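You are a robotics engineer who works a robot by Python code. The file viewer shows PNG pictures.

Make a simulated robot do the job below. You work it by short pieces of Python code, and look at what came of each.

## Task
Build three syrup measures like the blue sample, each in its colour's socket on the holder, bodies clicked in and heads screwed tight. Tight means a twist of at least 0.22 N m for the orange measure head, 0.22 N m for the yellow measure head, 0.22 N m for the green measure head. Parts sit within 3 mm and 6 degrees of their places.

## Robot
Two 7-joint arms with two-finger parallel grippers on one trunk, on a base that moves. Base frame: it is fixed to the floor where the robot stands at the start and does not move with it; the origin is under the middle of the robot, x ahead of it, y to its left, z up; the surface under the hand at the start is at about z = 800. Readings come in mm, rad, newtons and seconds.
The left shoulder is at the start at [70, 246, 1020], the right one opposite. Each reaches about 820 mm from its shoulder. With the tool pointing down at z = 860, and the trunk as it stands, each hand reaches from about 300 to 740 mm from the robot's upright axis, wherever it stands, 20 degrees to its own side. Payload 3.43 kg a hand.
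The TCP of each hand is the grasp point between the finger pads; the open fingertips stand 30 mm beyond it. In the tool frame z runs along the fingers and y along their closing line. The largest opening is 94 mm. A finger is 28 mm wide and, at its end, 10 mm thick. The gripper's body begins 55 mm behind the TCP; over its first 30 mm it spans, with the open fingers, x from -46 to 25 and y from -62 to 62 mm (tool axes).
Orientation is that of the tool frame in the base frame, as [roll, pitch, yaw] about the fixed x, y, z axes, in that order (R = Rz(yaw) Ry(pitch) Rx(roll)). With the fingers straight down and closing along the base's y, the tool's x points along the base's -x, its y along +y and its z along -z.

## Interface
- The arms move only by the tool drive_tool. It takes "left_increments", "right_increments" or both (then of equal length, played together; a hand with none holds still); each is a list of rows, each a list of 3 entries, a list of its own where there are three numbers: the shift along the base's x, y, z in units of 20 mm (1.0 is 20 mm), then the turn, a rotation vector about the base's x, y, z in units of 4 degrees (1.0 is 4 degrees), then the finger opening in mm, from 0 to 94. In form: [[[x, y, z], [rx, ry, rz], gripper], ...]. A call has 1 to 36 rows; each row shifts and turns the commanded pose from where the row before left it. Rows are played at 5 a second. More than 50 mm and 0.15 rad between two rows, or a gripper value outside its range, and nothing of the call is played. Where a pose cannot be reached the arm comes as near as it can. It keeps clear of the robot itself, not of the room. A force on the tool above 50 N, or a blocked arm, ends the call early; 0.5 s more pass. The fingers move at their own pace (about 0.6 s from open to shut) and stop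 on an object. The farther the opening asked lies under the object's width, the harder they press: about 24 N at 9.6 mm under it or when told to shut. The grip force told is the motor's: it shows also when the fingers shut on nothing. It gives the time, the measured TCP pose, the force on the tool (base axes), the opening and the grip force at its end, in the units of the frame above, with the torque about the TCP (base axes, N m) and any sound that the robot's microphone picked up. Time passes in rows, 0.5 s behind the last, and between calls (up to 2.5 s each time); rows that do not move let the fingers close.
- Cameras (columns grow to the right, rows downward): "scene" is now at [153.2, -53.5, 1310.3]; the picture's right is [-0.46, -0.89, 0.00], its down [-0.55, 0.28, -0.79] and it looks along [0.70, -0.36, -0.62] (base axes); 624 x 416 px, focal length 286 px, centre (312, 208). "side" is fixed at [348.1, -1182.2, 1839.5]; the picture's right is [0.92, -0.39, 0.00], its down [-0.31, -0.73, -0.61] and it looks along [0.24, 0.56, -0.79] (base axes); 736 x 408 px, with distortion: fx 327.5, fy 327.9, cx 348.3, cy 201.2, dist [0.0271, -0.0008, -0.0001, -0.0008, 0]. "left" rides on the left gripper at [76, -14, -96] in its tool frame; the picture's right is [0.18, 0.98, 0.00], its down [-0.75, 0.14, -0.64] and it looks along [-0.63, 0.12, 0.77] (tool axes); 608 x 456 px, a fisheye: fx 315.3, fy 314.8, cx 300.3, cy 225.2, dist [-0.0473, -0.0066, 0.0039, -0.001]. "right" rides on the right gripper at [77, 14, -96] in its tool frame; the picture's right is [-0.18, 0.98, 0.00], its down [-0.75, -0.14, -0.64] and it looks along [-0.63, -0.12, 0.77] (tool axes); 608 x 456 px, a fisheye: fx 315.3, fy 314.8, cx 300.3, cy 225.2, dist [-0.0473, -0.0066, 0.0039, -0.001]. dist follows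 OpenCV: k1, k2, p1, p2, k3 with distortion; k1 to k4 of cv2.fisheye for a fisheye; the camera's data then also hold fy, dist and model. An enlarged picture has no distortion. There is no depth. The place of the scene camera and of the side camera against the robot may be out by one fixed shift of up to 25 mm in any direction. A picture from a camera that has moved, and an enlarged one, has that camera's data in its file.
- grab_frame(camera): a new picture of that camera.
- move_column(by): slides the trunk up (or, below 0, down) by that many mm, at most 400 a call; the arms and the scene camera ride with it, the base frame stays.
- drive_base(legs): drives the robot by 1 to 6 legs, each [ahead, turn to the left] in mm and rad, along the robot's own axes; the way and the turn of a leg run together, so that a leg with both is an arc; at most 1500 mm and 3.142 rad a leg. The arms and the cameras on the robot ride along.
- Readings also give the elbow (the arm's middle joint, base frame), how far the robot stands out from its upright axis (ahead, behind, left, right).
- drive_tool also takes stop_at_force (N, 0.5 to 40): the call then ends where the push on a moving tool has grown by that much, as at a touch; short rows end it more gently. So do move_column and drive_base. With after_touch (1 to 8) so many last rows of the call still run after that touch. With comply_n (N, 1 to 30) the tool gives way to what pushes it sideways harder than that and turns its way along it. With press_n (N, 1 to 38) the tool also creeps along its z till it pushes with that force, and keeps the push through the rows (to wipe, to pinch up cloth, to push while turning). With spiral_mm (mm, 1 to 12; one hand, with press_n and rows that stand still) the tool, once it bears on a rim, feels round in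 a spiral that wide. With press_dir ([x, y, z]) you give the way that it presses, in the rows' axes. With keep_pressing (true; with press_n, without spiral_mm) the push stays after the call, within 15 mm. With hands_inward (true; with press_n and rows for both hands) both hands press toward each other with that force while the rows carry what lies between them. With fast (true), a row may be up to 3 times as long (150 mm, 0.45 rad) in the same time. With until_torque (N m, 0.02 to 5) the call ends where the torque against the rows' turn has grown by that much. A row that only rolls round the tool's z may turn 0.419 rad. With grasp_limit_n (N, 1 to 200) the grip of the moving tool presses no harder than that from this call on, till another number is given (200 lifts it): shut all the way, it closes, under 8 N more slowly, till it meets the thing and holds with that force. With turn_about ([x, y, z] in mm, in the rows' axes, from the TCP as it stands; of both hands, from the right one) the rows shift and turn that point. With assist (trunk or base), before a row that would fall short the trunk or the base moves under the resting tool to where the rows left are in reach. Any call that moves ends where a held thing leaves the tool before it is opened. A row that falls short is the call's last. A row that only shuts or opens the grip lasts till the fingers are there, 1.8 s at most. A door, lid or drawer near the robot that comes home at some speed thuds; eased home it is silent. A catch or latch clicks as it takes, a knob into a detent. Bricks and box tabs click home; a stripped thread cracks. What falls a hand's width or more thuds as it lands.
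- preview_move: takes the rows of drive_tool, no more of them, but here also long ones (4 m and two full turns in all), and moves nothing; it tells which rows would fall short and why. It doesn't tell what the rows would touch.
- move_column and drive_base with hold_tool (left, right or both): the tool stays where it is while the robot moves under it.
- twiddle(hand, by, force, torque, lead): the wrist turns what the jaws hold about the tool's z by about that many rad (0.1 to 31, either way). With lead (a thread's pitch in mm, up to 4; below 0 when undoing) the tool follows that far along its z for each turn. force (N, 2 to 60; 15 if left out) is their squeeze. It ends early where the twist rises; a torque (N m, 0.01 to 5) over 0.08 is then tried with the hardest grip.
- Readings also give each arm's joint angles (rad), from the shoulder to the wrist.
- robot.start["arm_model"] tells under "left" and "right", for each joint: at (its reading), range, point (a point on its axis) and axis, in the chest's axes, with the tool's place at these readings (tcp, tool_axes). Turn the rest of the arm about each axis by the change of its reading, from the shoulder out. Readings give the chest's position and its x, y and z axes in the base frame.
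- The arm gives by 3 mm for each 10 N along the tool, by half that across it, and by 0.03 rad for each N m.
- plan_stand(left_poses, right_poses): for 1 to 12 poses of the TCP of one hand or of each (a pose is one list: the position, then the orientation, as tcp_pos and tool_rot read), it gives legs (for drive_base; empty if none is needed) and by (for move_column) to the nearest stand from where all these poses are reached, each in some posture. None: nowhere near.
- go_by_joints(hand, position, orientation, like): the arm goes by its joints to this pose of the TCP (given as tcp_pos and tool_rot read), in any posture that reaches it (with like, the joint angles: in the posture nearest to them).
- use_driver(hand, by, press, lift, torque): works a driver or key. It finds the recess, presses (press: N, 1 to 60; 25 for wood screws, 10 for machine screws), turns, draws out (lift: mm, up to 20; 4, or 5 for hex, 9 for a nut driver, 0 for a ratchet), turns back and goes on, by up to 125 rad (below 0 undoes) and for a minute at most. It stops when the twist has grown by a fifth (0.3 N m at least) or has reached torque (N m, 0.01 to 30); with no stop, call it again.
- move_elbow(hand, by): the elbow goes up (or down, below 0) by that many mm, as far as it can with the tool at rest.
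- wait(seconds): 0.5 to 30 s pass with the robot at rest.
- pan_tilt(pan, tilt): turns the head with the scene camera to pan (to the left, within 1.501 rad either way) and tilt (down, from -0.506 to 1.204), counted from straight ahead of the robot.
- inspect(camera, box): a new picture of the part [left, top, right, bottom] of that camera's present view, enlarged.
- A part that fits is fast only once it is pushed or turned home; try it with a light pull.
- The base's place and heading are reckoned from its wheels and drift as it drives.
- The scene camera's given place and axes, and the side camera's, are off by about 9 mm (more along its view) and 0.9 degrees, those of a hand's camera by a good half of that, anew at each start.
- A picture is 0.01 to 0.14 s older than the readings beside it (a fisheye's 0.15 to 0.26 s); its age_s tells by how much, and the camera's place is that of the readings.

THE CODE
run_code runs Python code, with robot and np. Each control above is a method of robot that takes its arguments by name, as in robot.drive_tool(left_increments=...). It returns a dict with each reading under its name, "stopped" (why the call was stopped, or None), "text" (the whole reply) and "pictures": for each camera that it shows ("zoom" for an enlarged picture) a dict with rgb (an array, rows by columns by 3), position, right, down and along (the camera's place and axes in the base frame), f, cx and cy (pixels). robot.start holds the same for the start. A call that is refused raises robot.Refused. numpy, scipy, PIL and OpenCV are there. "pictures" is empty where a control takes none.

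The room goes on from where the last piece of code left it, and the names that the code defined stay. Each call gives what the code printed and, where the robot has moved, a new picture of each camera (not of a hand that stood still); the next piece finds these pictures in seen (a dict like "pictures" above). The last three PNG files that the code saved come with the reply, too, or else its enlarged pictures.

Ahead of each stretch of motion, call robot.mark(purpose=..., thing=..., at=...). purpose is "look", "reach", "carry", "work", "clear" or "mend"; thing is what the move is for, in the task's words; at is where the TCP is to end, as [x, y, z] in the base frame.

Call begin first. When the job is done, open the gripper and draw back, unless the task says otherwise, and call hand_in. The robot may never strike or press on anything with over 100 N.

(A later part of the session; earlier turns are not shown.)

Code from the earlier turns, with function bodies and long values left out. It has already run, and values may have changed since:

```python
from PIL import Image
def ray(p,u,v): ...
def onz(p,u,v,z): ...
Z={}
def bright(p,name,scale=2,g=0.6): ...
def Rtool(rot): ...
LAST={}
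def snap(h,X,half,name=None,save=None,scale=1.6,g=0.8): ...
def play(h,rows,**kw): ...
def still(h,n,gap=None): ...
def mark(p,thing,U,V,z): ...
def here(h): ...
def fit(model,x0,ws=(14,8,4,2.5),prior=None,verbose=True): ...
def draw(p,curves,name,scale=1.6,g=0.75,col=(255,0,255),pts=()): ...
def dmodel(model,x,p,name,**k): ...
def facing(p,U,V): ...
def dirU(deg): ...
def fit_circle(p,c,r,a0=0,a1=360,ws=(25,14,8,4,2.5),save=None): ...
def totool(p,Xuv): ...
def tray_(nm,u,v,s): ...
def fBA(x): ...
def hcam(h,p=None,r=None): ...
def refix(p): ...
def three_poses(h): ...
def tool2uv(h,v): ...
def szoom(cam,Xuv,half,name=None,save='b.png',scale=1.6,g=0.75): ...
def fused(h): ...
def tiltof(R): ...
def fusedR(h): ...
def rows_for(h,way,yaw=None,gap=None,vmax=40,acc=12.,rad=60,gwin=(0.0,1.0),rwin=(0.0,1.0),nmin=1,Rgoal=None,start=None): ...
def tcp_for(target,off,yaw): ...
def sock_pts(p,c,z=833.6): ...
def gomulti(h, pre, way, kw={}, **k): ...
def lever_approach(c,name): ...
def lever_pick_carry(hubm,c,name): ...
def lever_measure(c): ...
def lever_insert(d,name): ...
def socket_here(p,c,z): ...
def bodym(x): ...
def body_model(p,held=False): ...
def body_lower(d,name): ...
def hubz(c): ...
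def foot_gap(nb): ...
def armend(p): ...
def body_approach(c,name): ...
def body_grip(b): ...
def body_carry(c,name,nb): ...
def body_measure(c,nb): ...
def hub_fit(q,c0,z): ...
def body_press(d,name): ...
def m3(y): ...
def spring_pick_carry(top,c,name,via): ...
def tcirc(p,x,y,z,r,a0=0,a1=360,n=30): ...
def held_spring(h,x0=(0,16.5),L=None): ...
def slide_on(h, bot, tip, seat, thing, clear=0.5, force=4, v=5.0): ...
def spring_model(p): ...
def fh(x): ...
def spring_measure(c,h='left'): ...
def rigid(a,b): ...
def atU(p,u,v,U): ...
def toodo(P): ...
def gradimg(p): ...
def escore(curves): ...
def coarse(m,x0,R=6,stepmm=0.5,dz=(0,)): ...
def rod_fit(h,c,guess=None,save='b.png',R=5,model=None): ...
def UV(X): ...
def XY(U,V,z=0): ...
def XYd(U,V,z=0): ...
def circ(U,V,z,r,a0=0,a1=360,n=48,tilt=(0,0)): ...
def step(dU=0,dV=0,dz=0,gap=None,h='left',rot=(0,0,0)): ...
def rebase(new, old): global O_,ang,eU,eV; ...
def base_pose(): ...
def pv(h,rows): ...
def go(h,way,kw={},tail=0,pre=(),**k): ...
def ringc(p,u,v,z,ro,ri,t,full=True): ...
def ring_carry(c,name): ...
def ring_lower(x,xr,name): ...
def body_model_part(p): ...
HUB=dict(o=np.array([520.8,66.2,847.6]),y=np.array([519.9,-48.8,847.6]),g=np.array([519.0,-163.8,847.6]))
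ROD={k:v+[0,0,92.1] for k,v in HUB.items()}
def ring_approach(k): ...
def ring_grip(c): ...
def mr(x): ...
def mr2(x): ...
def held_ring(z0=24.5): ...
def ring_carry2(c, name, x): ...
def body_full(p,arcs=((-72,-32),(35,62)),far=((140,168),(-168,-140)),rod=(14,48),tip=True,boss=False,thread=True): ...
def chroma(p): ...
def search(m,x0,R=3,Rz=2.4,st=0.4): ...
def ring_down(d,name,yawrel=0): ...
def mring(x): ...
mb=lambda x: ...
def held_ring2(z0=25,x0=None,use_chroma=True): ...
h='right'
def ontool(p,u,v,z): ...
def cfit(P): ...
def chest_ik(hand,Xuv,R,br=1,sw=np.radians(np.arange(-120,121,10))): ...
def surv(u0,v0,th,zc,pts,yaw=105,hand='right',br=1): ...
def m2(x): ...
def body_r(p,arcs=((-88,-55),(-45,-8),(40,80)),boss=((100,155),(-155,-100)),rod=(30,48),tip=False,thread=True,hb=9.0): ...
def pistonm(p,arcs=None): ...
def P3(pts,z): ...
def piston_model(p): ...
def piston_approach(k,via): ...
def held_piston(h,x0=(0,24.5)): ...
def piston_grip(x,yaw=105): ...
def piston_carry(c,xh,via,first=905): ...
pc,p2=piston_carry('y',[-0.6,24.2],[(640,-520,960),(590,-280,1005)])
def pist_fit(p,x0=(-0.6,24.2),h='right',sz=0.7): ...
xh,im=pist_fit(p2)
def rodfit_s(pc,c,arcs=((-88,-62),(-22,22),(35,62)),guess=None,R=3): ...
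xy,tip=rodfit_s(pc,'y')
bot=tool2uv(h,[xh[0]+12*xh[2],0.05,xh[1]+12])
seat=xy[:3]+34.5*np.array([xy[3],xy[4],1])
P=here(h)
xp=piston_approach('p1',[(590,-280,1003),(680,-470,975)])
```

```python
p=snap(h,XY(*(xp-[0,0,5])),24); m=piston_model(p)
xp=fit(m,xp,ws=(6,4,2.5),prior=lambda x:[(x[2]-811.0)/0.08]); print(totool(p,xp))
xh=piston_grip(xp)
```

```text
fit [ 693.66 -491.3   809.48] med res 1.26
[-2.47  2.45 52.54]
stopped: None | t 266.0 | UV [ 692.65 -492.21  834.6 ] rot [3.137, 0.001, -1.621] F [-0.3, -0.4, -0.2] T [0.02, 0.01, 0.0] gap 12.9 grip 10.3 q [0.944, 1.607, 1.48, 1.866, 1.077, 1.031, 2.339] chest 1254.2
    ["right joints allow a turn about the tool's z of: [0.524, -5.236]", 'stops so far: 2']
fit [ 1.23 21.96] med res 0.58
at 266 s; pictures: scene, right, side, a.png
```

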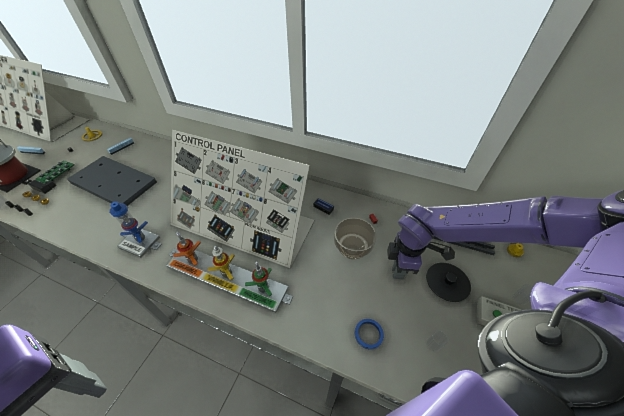

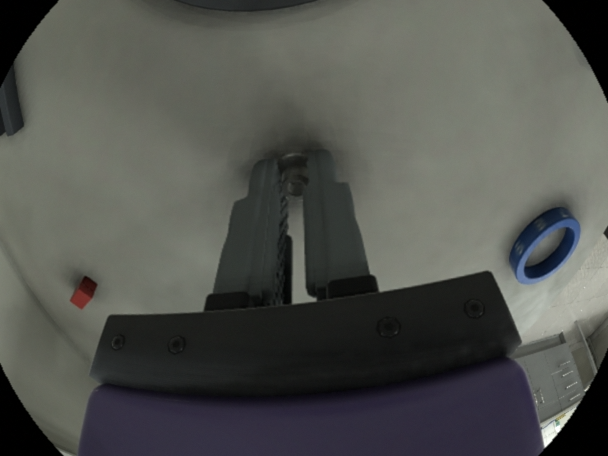

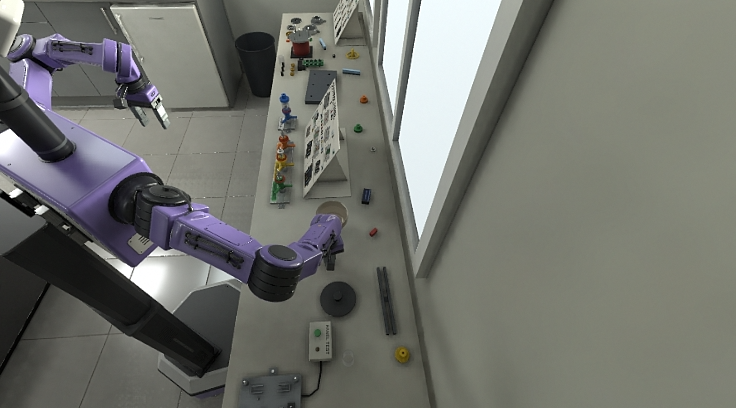

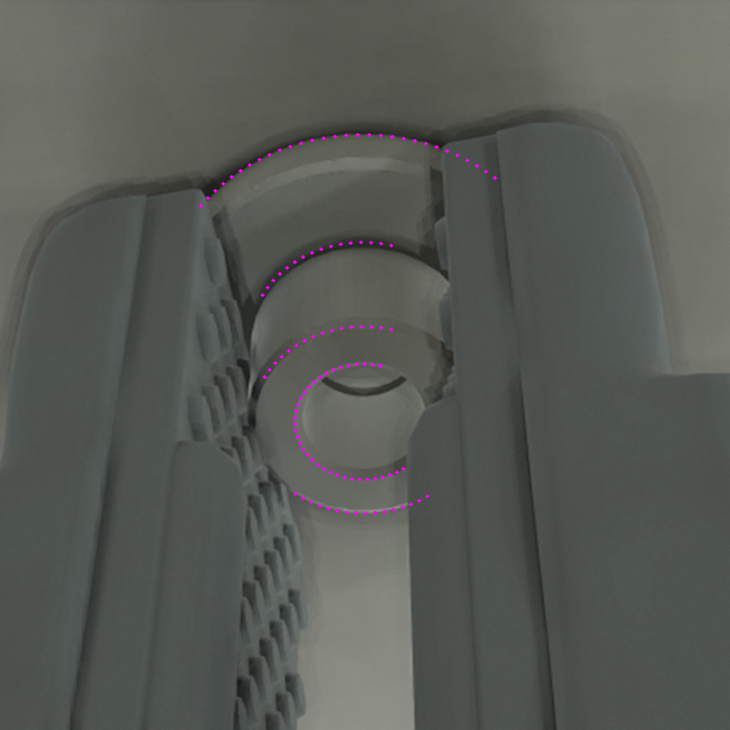

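```python
pc,p2=piston_carry('g',[0.6,23.0],[(660,-440,985)],first=950)
xh,im=pist_fit(p2,(0.6,23.0)); Image.fromarray(im).save('b.png')
xg,tip=rodfit_s(pc,'g')
pl=snap('left',XY(519,-164,945),40,save='c.png',scale=1.3)
```

```text
stopped: None | t 269.6 | UV [ 519.92 -163.08  990.5 ] rot [-3.14, 0.0, -1.621] F [-0.2, 0.0, 0.6] T [-0.01, 0.0, 0.0] gap 12.8 grip 10.6 q [1.204, 0.703, 1.82, 1.721, 0.644, 1.979, 2.606] chest 1251.8
    ["right joints allow a turn about the tool's z of: [1.222, -5.76]", 'stops so far: 2']
   elbow [ 615.3  -483.25 1176.4 ]
fit [ 0.29 23.2  -0.  ] med res 0.92
fit [ 516.67 -164.95  882.83    0.     -0.  ] med res 0.29
flange [  0.97   3.79 107.66] tip [ 1.28  3.56 47.54] lean [ 0.2  -0.26]
at 270 s; pictures: scene, right, side, b.png, a.png, c.png
```

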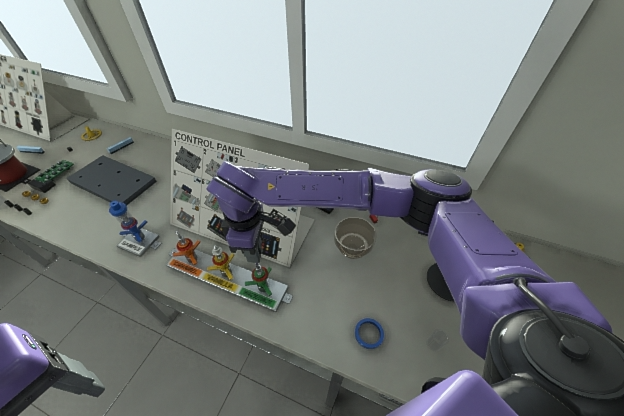

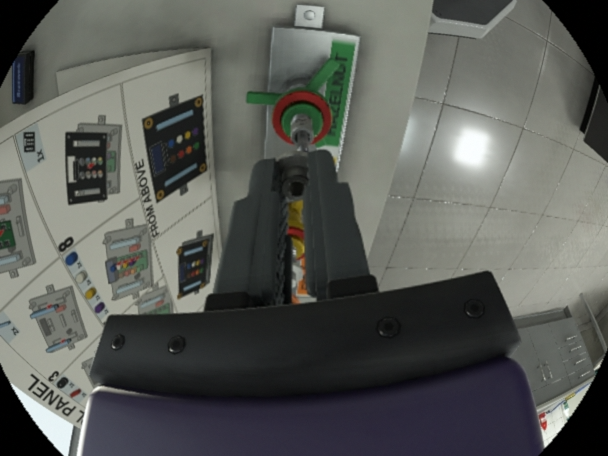

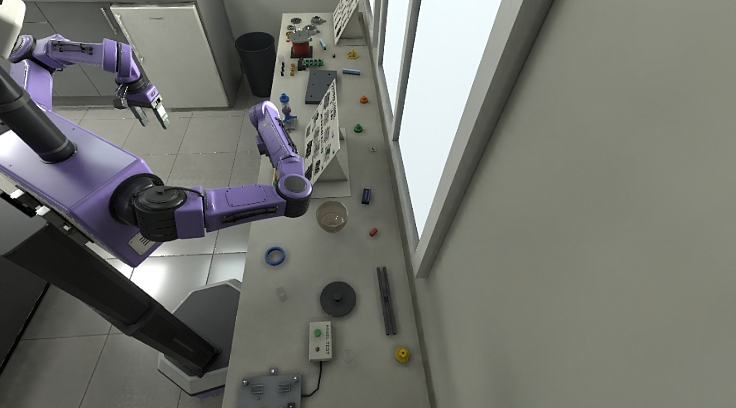

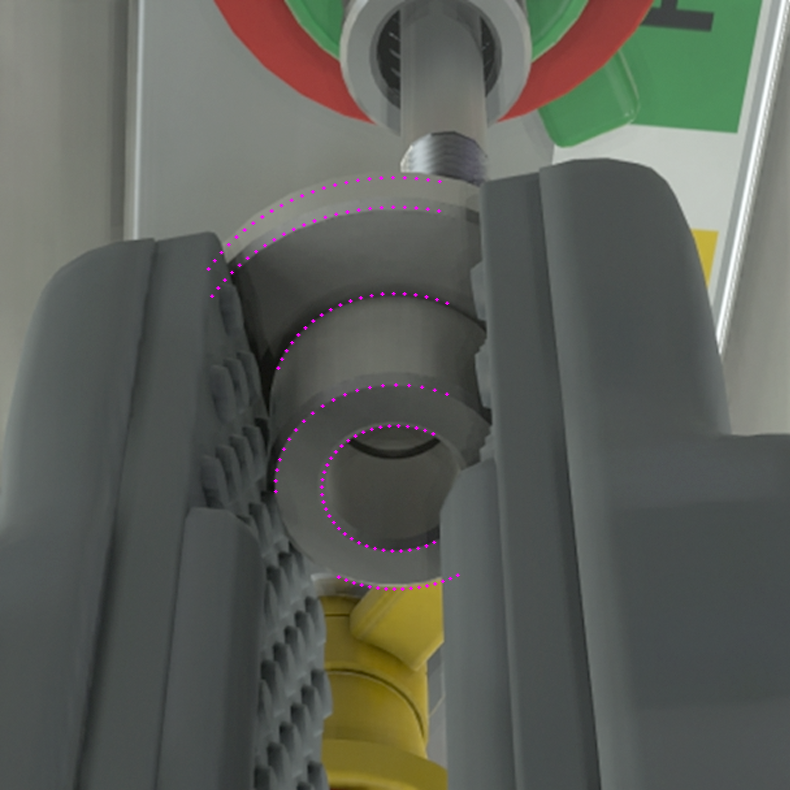

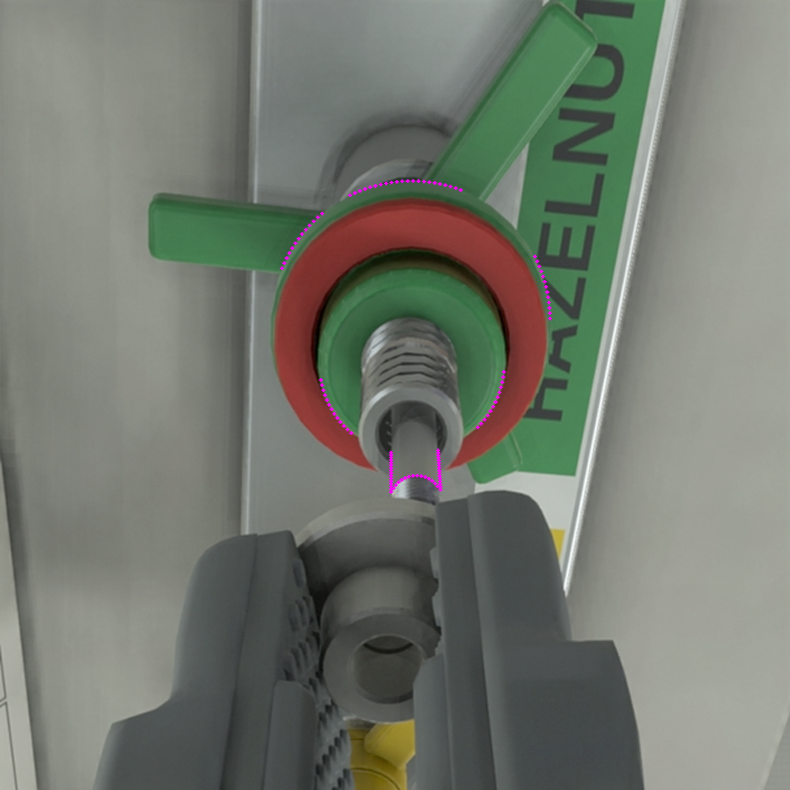

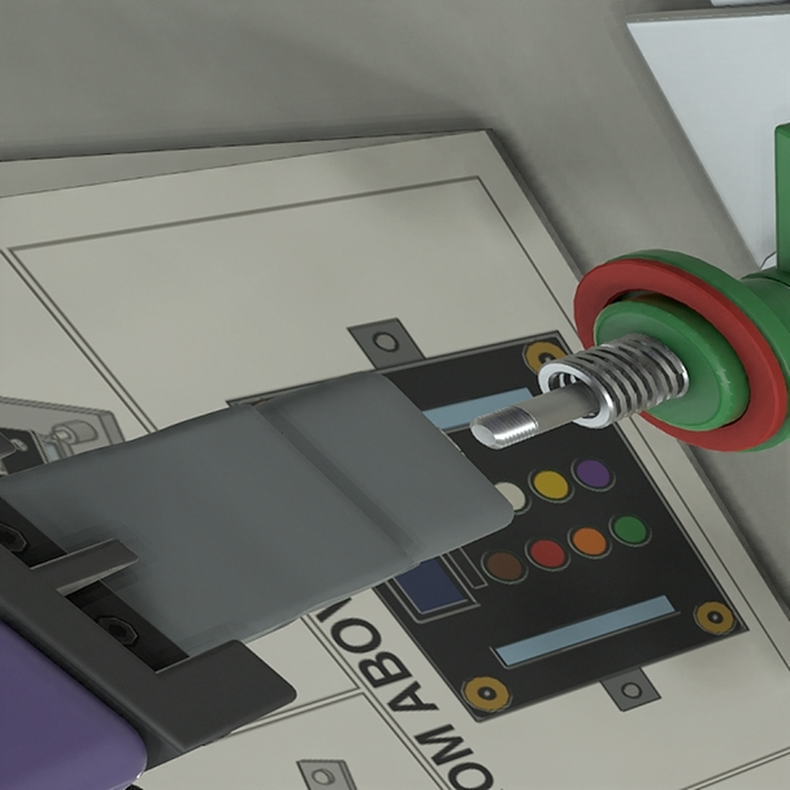

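```python
def in_tool_from(pl,hand,ref_px,ref_tool,tgt_px,ytgt):
    # a second camera, tied to the hand by one known point of it
    R=Rtool(LAST[hand+'_tool_rot']); T=np.array(LAST[hand+'_tcp_pos'])
    o,d=ray(pl,*ref_px); o=R.T@(o-T); d=R.T@d; X=o+d*(ref_tool[1]-o[1])/d[1]; sh=np.array(ref_tool)-X
    o2,d2=ray(pl,*tgt_px); o2=R.T@(o2-T)+sh; d2=R.T@d2; return o2+d2*(ytgt-o2[1])/d2[1],sh,d
print(in_tool_from(pl,'right',(448.5/1.3,445/1.3),(0,15.0,30.5),(483/1.3,436/1.3),3.56))
print(in_tool_from(pl,'right',(448.5/1.3,445/1.3),(0,13.0,30.5),(483/1.3,436/1.3),3.56))
```

```text
(array([ 0.03,  3.56, 49.25]), array([0.57, 0.  , 2.38]), array([ 0.04, -0.72,  0.69]))
(array([-0.07,  3.56, 47.33]), array([0.47, 0.  , 0.46]), array([ 0.04, -0.72,  0.69]))
at 270 s; pictures: none, as the robot has not moved
```

```python
tip2=tool2uv(h,[0.5,3.5,48.8]); seat=tip2-[0,0,25.6]
bot=tool2uv(h,[xh[0],0.05,xh[1]+12])
r=slide_on(h,bot,tip2,seat,'piston')
p=snap(h,XY(*tool2uv(h,[0,0,30])),30,save='a.png',scale=1.2)
```

```text
stopped: None | t 272.4 | UV [ 517.   -163.81  952.4 ] rot [-3.141, -0.002, -1.621] F [-0.2, -0.7, 0.2] T [-0.01, 0.02, -0.02] gap 12.8 grip 10.3 q [1.131, 0.688, 1.806, 1.695, 0.62, 1.899, 2.641] chest 1251.8
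    ["right joints allow a turn about the tool's z of: [1.047, -5.934]", 'stops so far: 2']
went [ -2.92  -0.73 -38.1 ] planned [ -3.26  -1.08 -38.7 ]
at 272 s; pictures: scene, right, side, a.png
```

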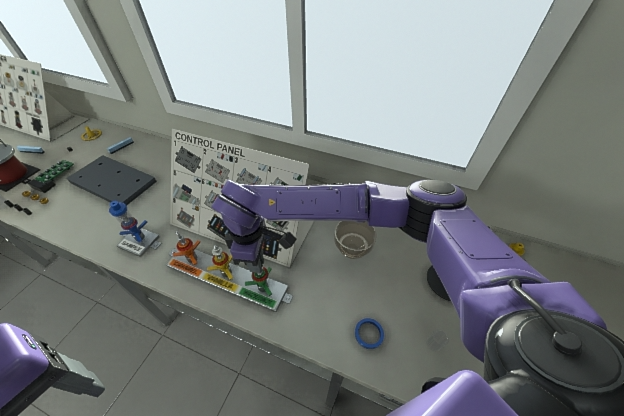

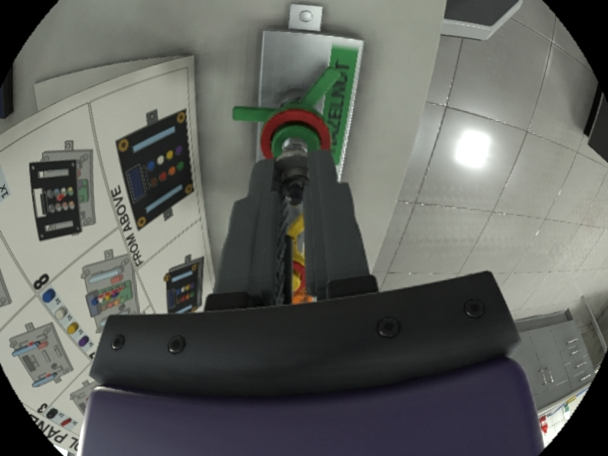

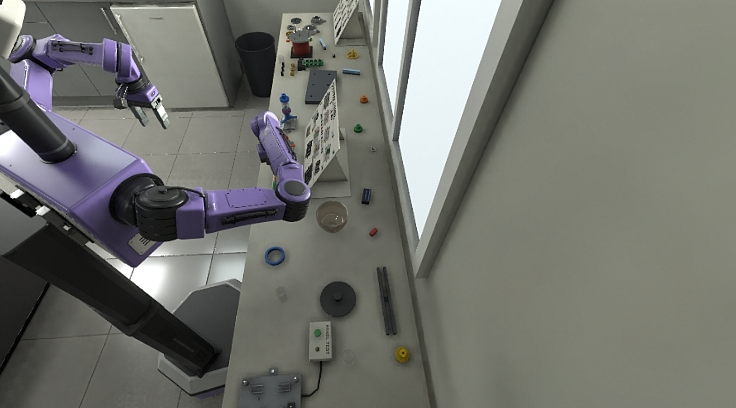

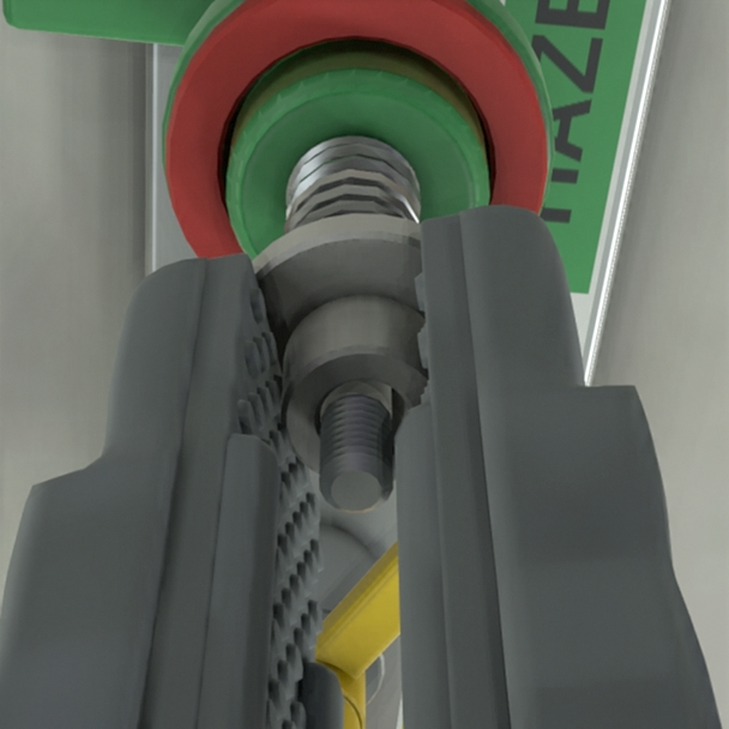

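```python
P=here(h); mark('clear','piston',P[0],P[1],1000)
play(h,still(h,2,28))
p=szoom('side',(520,-597,825),50,'sd5',save='a.png',scale=1.3,g=1.0)
p=szoom('side',(718,-795,825),50,'sd6',save='b.png',scale=1.3,g=1.0)
def contrast(p,name,scale=1.3,lo=1,hi=99):
    a=p['rgb'].astype(float); l,u=np.percentile(a,[lo,hi]); a=np.clip((a-l)/(u-l),0,1)*255
    im=Image.fromarray(a.astype(np.uint8)); im.resize((int(im.width*scale),int(im.height*scale)),Image.LANCZOS).save(name)
contrast(Z['sd5'],'a.png'); contrast(Z['sd6'],'b.png',lo=10)
```

```text
stopped: None | t 273.1 | UV [ 516.97 -163.71  952.1 ] rot [-3.141, -0.002, -1.621] F [0.5, -0.4, 0.1] T [-0.01, 0.02, 0.02] gap 28.0 grip 0.0 q [1.131, 0.688, 1.806, 1.693, 0.62, 1.899, 2.641] chest 1251.8
    ["right joints allow a turn about the tool's z of: [1.047, -5.934]", 'stops so far: 2']
at 273 s; pictures: scene, right, side, a.png, b.png
```

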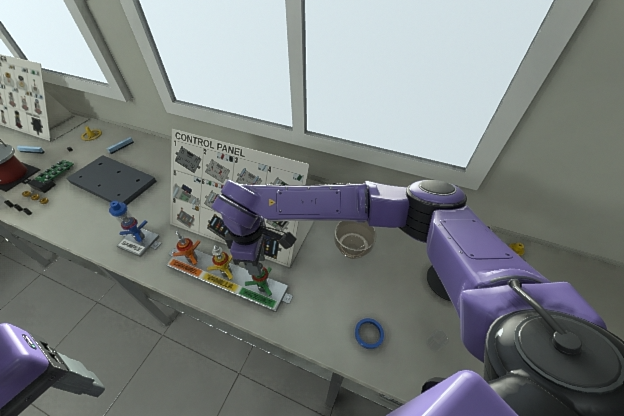

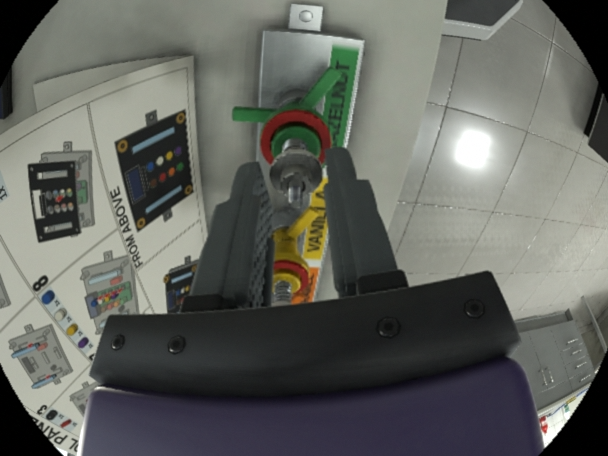

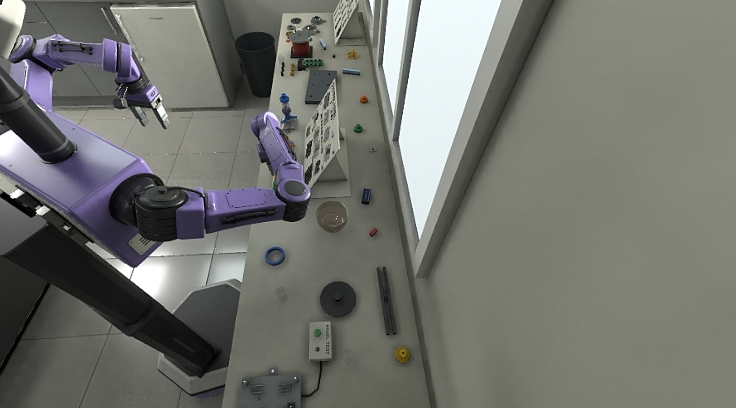

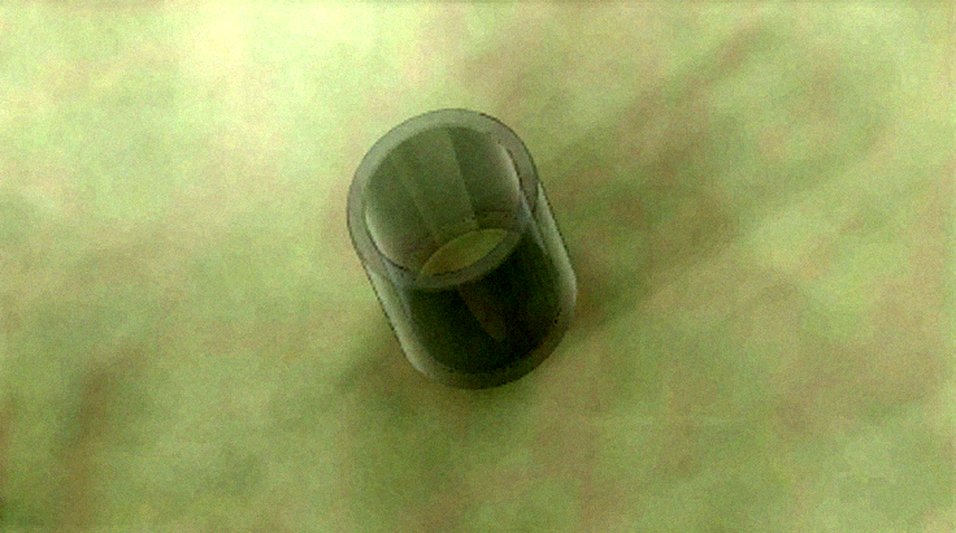

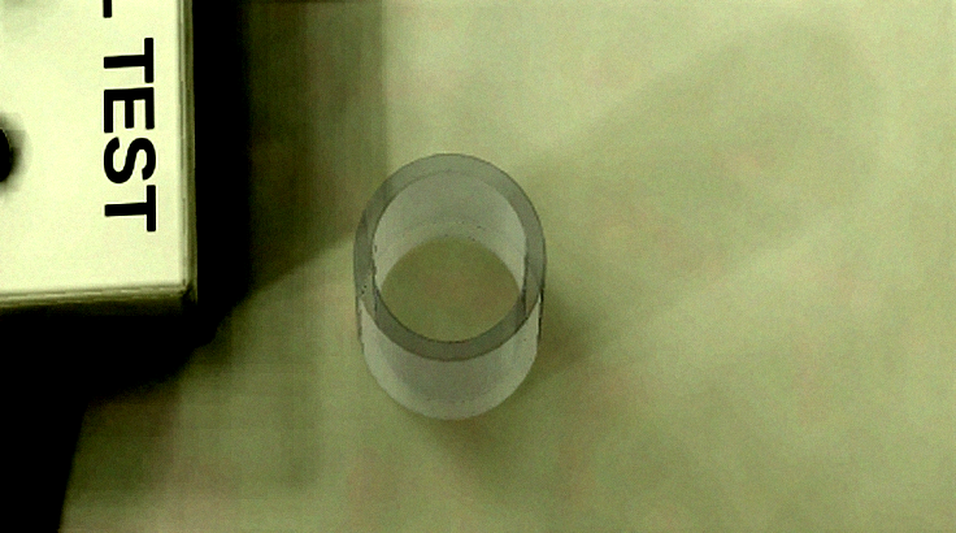

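```python
def Pz(p,pts,z,s=1.3): return [UV(onz(p,u/s,v/s,z)) for u,v in pts]
p=Z['sd6']
print('t2 bottom',cfit(Pz(p,[(363,350),(385,392),(450,418),(510,395),(541,335)],800)))
for z in (848,850,852,854):
    print(z,cfit(Pz(p,[(354,256),(385,178),(450,154),(520,182),(546,256),(515,335),(450,360),(385,335)],z)),cfit(Pz(p,[(372,256),(450,170),(527,256),(450,342)],z)))
p=Z['sd5']
print('t1 bottom',cfit(Pz(p,[(405,357),(440,383),(480,388),(540,365),(575,305)],800)))
for z in (848,850,852,854):
    print(z,cfit(Pz(p,[(348,210),(380,137),(452,108),(515,135),(540,185),(505,260),(430,290),(370,265)],z)))
print('box right edge',Pz(Z['sd6'],[(195,295),(192,10)],835))
```

```text
t2 bottom (array([ 712.47, -797.91]), np.float64(17.38442631076729), np.float64(0.14587097361081014))
848 (array([ 712.55, -797.71]), np.float64(17.530630082356534), np.float64(0.1952527583289539)) (array([ 712.43, -797.66]), np.float64(14.245472107118385), np.float64(0.2068562581555323))
850 (array([ 712.51, -798.15]), np.float64(17.49526824656721), np.float64(0.19485890505951292)) (array([ 712.39, -798.1 ]), np.float64(14.216736913763686), np.float64(0.2064389989358633))
852 (array([ 712.47, -798.6 ]), np.float64(17.459906410806447), np.float64(0.19446505179002482)) (array([ 712.36, -798.55]), np.float64(14.188001720393581), np.float64(0.20602173971617138))
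854 (array([ 712.43, -799.04]), np.float64(17.424544575027646), np.float64(0.19407119852058793)) (array([ 712.32, -798.99]), np.float64(14.159266527016195), np.float64(0.20560448049653748))
t1 bottom (array([ 516.99, -592.91]), np.float64(17.676629559048436), np.float64(0.1169332081292314))
848 (array([ 517.02, -592.72]), np.float64(17.432180772743653), np.float64(0.22049241594660182))
850 (array([ 517.38, -593.58]), np.float64(17.39701752358557), np.float64(0.22004765060926199))
852 (array([ 517.73, -594.44]), np.float64(17.361854274423994), np.float64(0.21960288527208424))
854 (array([ 518.09, -595.3 ]), np.float64(17.32669102528074), np.float64(0.21915811993479198))
box right edge [array([ 665.78, -797.43,  835.  ]), array([ 668.04, -747.77,  835.  ])]
at 273 s; pictures: none, as the robot has not moved
```

```python
P=here(h)
for zt in (905,895,888,880):
    way=[(P[0],P[1],1003),(610,-380,985),(630,-560,935),(562,-602,zt+6),(541,-604,zt)]
    print(zt,pv(h,rows_for(h,way,yaw=105,gap=56,vmax=42,rad=45)))
```

```text
905 right hand would fall short: row 17 (row 17: joint 4 at its end (1 is at the shoulder); short by 10.0 mm and 0.0 rad; the last pose is in reach with the trunk moved by -350.0 mm; with assist the robot looks for a place from which the rows are in reach)
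895 every row is in reach
888 every row is in reach
880 every row is in reach
at 273 s; pictures: scene, side
```

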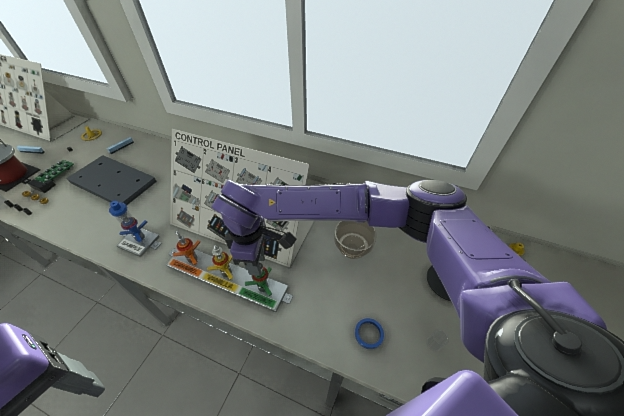

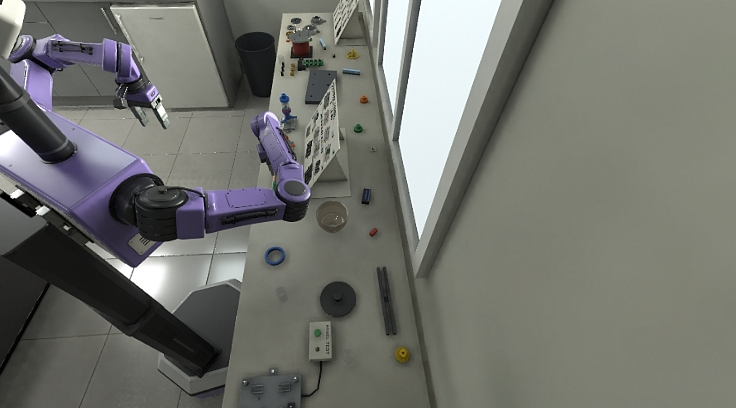

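```python
mark('reach','clear tube',539,-604,857)
way=[(P[0],P[1],1003),(610,-380,985),(630,-560,935),(562,-602,898),(541,-604,891)]
go(h,way,yaw=105,gap=56,vmax=42,rad=45)
pt=snap(h,XY(539,-604,830),42); contrast(pt,'a.png',1.5)
```

```text
stopped: None | t 277.3 | UV [ 539.37 -604.51  891.3 ] rot [3.138, 0.005, -1.618] F [0.9, -0.1, -1.3] T [0.02, 0.02, 0.01] gap 56.3 grip 0.0 q [0.855, 2.183, 1.274, 2.501, 0.784, 0.852, 2.559] chest 1252.2
    ["right joints allow a turn about the tool's z of: [1.047, -6.283]", 'stops so far: 2']
   elbow [ 494.63 -813.96 1340.  ]
at 277 s; pictures: scene, right, side, a.png
```

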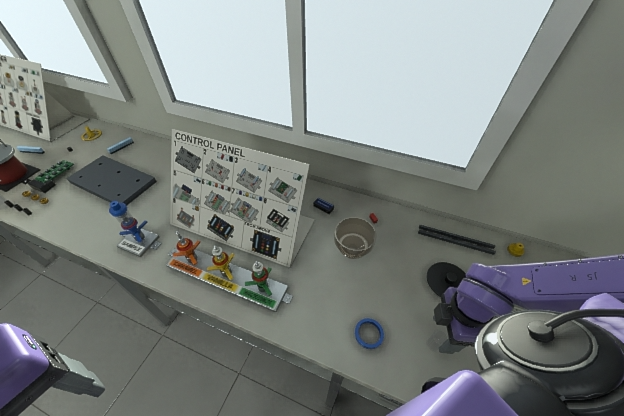

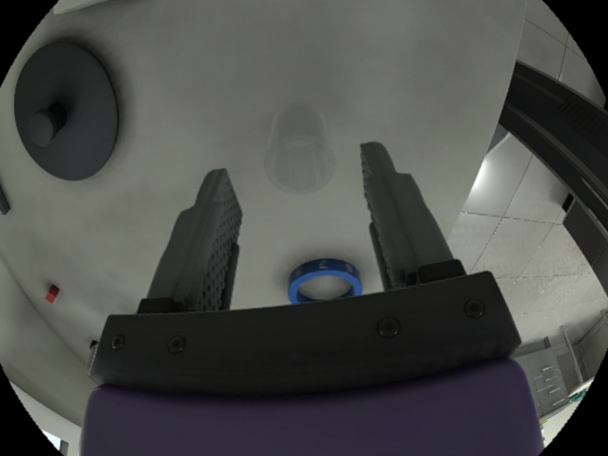

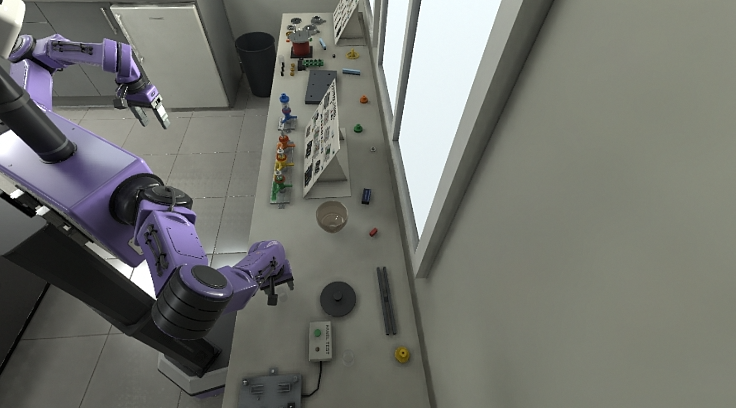

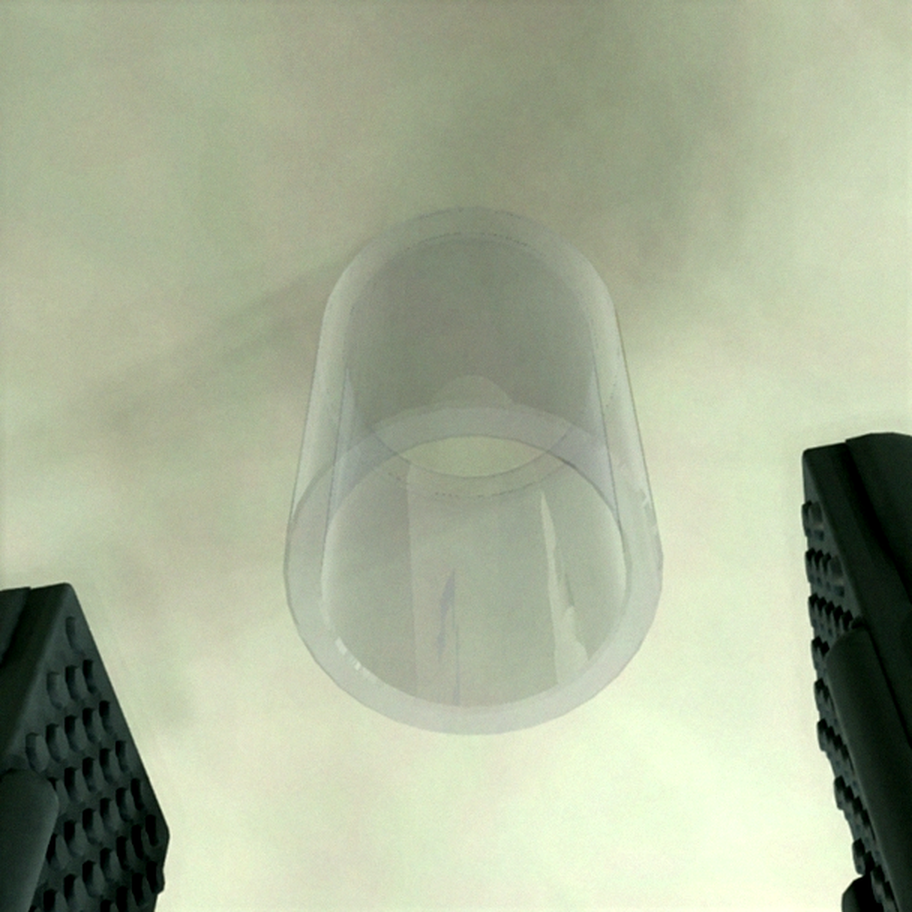

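```python
def tube_model(p,z0=None,H=None,ro=None,ri=None):
    def m(x):
        u,v=x[:2]; a=facing(p,u,v); Z0=x[2] if z0 is None else z0; H_=x[3] if H is None else H; RO=x[4] if ro is None else ro; RI=x[5] if ri is None else ri
        return [(p,circ(u,v,Z0,RO,a-70,a+70,36)),(p,circ(u,v,Z0+H_,RO,a+80,a+280,50)),(p,circ(u,v,Z0+H_,RI,a-40,a+40,24)),(p,circ(u,v,Z0,RI,a+140,a+220,16)),(p,circ(u,v,Z0+H_,RI,a+120,a+240,24)),(p,circ(u,v,Z0+H_,RO,a-50,a+50,24))]
    return m
c0=cfit(Pz(pt,[(285,570),(330,682),(475,734),(610,680),(662,570),(470,406)],849,1.5)); print(c0, cfit(Pz(pt,[(328,305),(380,235),(470,206),(560,235),(612,300)],800,1.5)))
m=tube_model(pt,z0=800)
xt=fit(m,[c0[0][0],c0[0][1],800,49,17.2,14],ws=(8,5,3)); dmodel(m,xt,pt,'a.png',scale=1.5)
print(totool(pt,[xt[0],xt[1],800+xt[3]]))
```

```text
(array([ 537.97, -605.39]), np.float64(17.151903912015143), np.float64(0.18432102425935193)) (array([ 537.52, -606.  ]), np.float64(17.246930518653507), np.float64(0.042888453659270374))
fit [   537.85   -605.72 123324.39     49.16     17.35     13.94] med res 0.20
[ 0.97  1.63 42.15]
at 277 s; pictures: a.png
```

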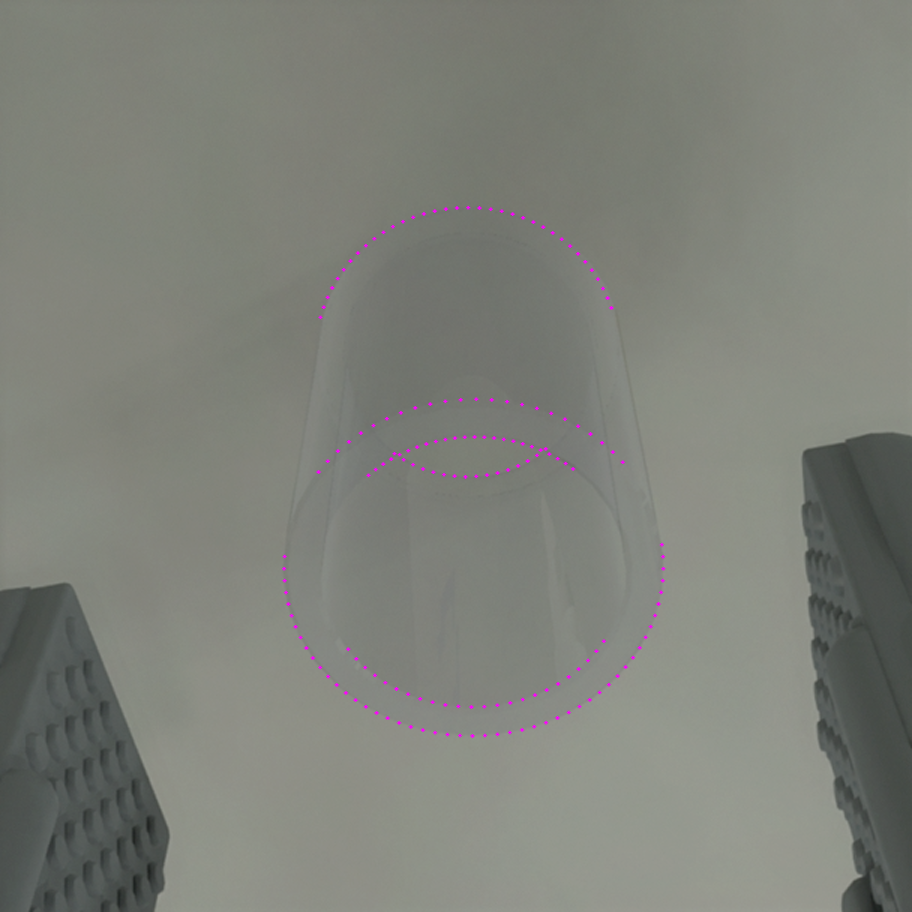

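```python
def held_tube(h,x0=(0,8),half=40):
    p=snap(h,XY(*tool2uv(h,[0,0,28])),half); sg=1 if h=='left' else -1
    def m(x):
        y=0.05; tl=x[2]
        def A(r,dz,a0,a1,n):
            t=np.radians(np.linspace(a0*sg,a1*sg,n)); Q=np.stack([x[0]+r*np.cos(t)+tl*dz,y+r*np.sin(t),x[1]+dz-tl*r*np.cos(t)],1); return (p,p['tcp']+Q@Rtool(p['rot']).T)
        return [A(17.3,49.2,-60,50,36),A(17.3,0,125,215,30),A(13.94,0,-45,50,24),A(13.94,0,130,215,24),A(13.94,49.2,150,200,14)]
    x=fit(m,np.r_[x0,0],ws=(10,6,4,2.5),prior=lambda x:[x[2]/0.02]); return x,p,m
def tube_grip(c,yaw=105):
    g=tcp_for(c,[0,0,8],yaw)
    rows=rows_for(h,[g+[0,0,22],g],gap=45,vmax=14,acc=7,rad=10,gwin=(0.3,1))+[step(gap=g_,h=h) for g_ in (40,35,30,30)]
    play(h,rows); x,p,m=held_tube(h); dmodel(m,x,p,'a.png',scale=1.4); return x
xht=tube_grip([xt[0],xt[1],849.2])
```

```text
stopped: None | t 280.1 | UV [ 538.53 -606.78  857.2 ] rot [3.138, 0.005, -1.62] F [-0.9, 0.0, 1.1] T [0.02, 0.02, 0.0] gap 34.2 grip 10.5 q [0.874, 2.065, 1.178, 2.417, 0.677, 0.803, 2.677] chest 1251.8
    ["right joints allow a turn about the tool's z of: [1.047, -6.283]", 'stops so far: 2']
fit [-0.42  7.99 -0.01] med res 0.22
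at 280 s; pictures: scene, right, side, a.png
```

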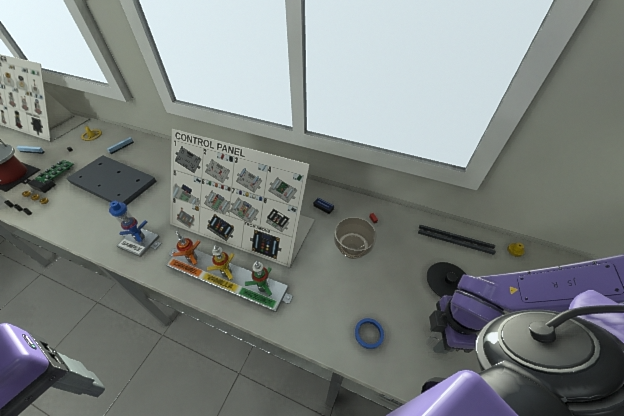

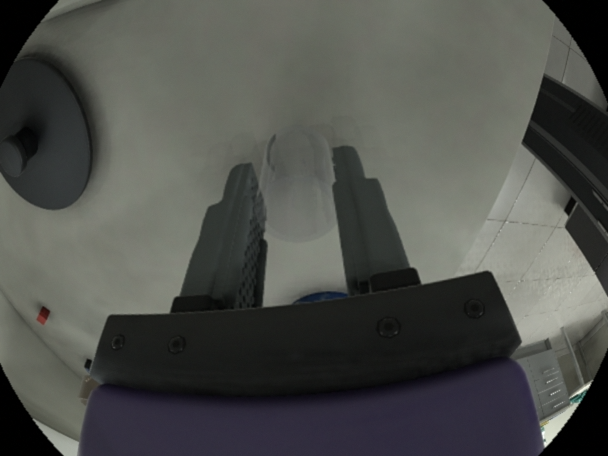

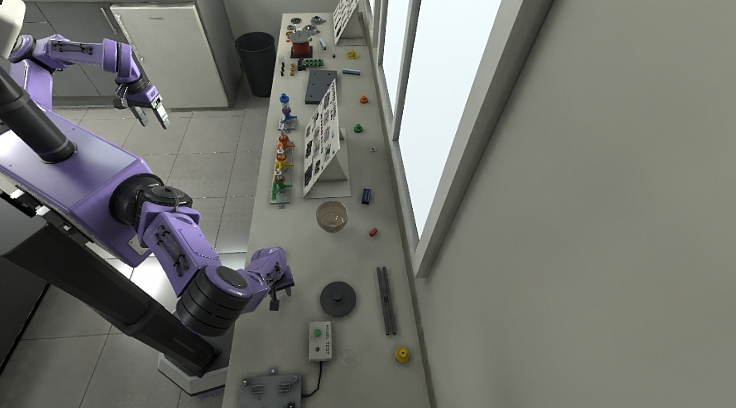

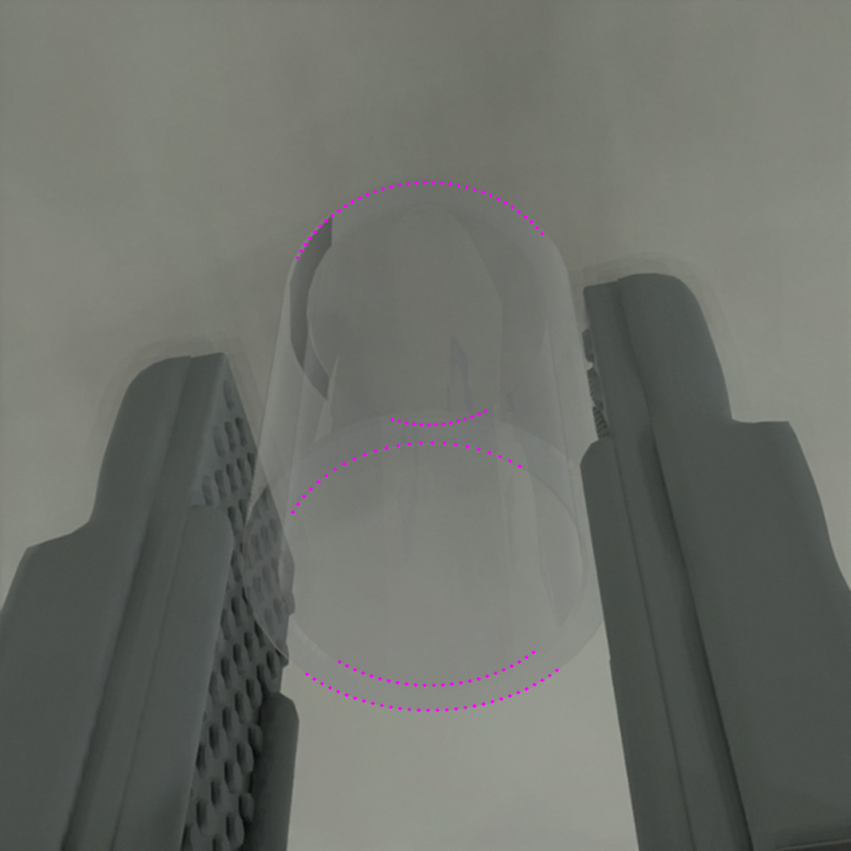

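```python
HUB['g']=np.array([517.0,-164.3,847.6]); HUB['y']=np.array([519.4,-48.9,847.6])
for c in 'gy': ROD[c]=HUB[c]+[0,0,92.1]
def tube_carry(c,x,via,yaw=105):
    t=tcp_for(HUB[c]+[0,0,32+46],[x[0]+49*x[2],0.05,x[1]+49.2],yaw)
    mark('carry','clear tube',*(t-[0,0,42]))
    go(h,via+[(t[0]+2,t[1]-22,1032),(t[0],t[1],1012),t],yaw=yaw,vmax=42,rad=45)
    p=snap(h,XY(*(HUB[c]+[0,0,66])),46); pc=chroma(p); bright(p,'a.png',1.5,0.8); return pc
pc=tube_carry('g',xht,[(545,-606,880),(630,-560,935),(600,-340,1015)])
```

```text
stopped: None | t 284.2 | UV [ 517.31 -162.14  982.3 ] rot [-3.131, -0.002, -1.61] F [0.2, -0.3, -0.3] T [0.03, 0.01, 0.03] gap 34.2 grip 10.4 q [1.157, 0.695, 1.847, 1.723, 0.599, 1.983, 2.595] chest 1253.6
    ["right joints allow a turn about the tool's z of: [1.222, -5.76]", 'stops so far: 2']
   elbow [ 610.74 -486.4  1162.8 ]
at 284 s; pictures: scene, right, side, a.png
```

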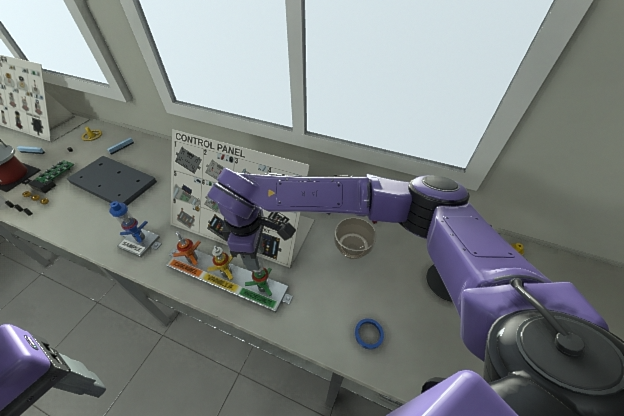

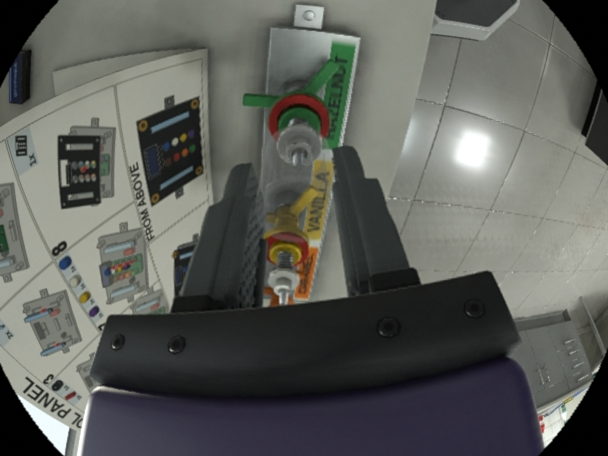

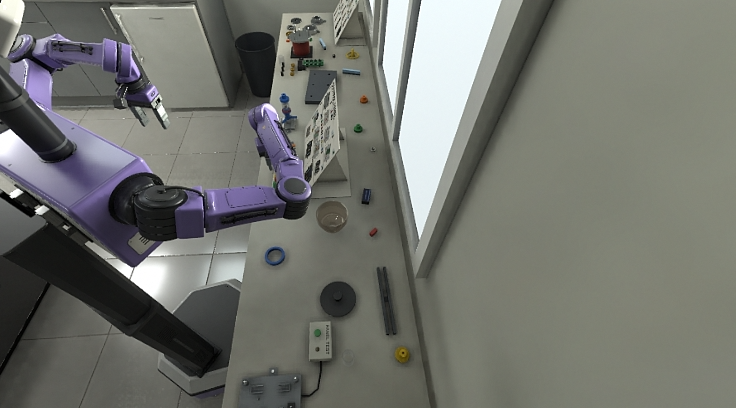

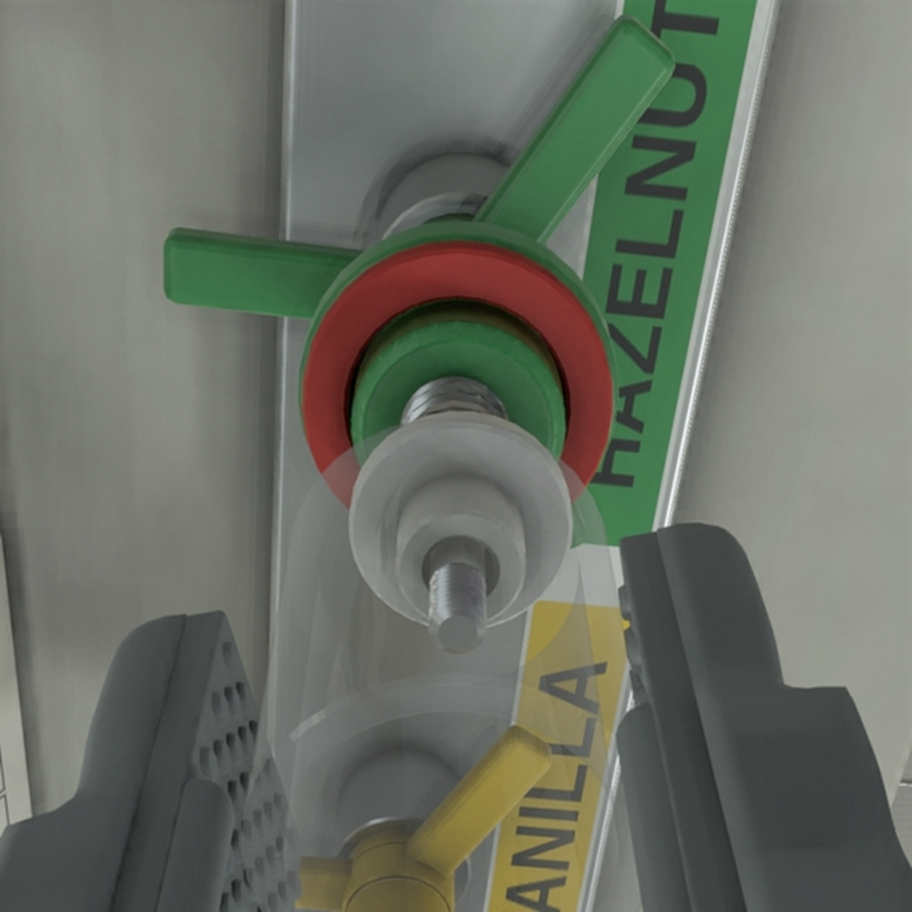

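```python
def tube_measure(pc,c,xht,h='right',arcs=((-88,-62),(-22,22),(35,62))):
    m=body_r(pc,arcs=arcs,boss=(),rod=(51,58),tip=True,thread=True)
    b=search(m,HUB[c]+[0,0,33],R=3)
    x=fit(m,np.r_[b,0,0],ws=(6,4,2.5),prior=lambda x:[x[3]/0.01,x[4]/0.01])
    zd=x[2]+37.2; c0=x[:2]+37*x[3:5]
    md=lambda y:[(pc,circ(y[0],y[1],zd-0.3,12.7,facing(pc,*c0)+s*75,facing(pc,*c0)+s*150,20)) for s in (1,-1)]+[(pc,circ(y[0],y[1],zd-2.8,12.75,facing(pc,*c0)-60,facing(pc,*c0)+60,24))]
    y=fit(md,c0,ws=(8,5,3))
    xt,p2,m2_=held_tube(h,xht[:2])
    print('flange',totool(pc,x[:3]),'lean',np.degrees(x[3:5]),'disc',totool(pc,[y[0],y[1],zd]),'tube foot',xt[0]+49.2*xt[2],xt[1]+49.2)
    draw(pc,[X for q,X in m(x)+md(y)+m2_(xt)],'a.png',scale=1.5)
    return x,np.r_[y,zd],xt
xg,dsc,xht2=tube_measure(pc,'g',xht)
pl=snap('left',XY(517,-164,915),45,save='c.png',scale=1.3)
```

```text
fit [ 516.92 -160.61  870.6    -0.01    0.05] med res 0.41
fit [ 516.25 -159.36] med res 1.14
fit [-0.34  7.78  0.  ] med res 0.33
flange [ -1.79   1.14 111.69] lean [-0.45  2.67] disc [-3.11  1.06 74.48] tube foot -0.14271675859840988 56.9802199432851
at 284 s; pictures: a.png, c.png
```

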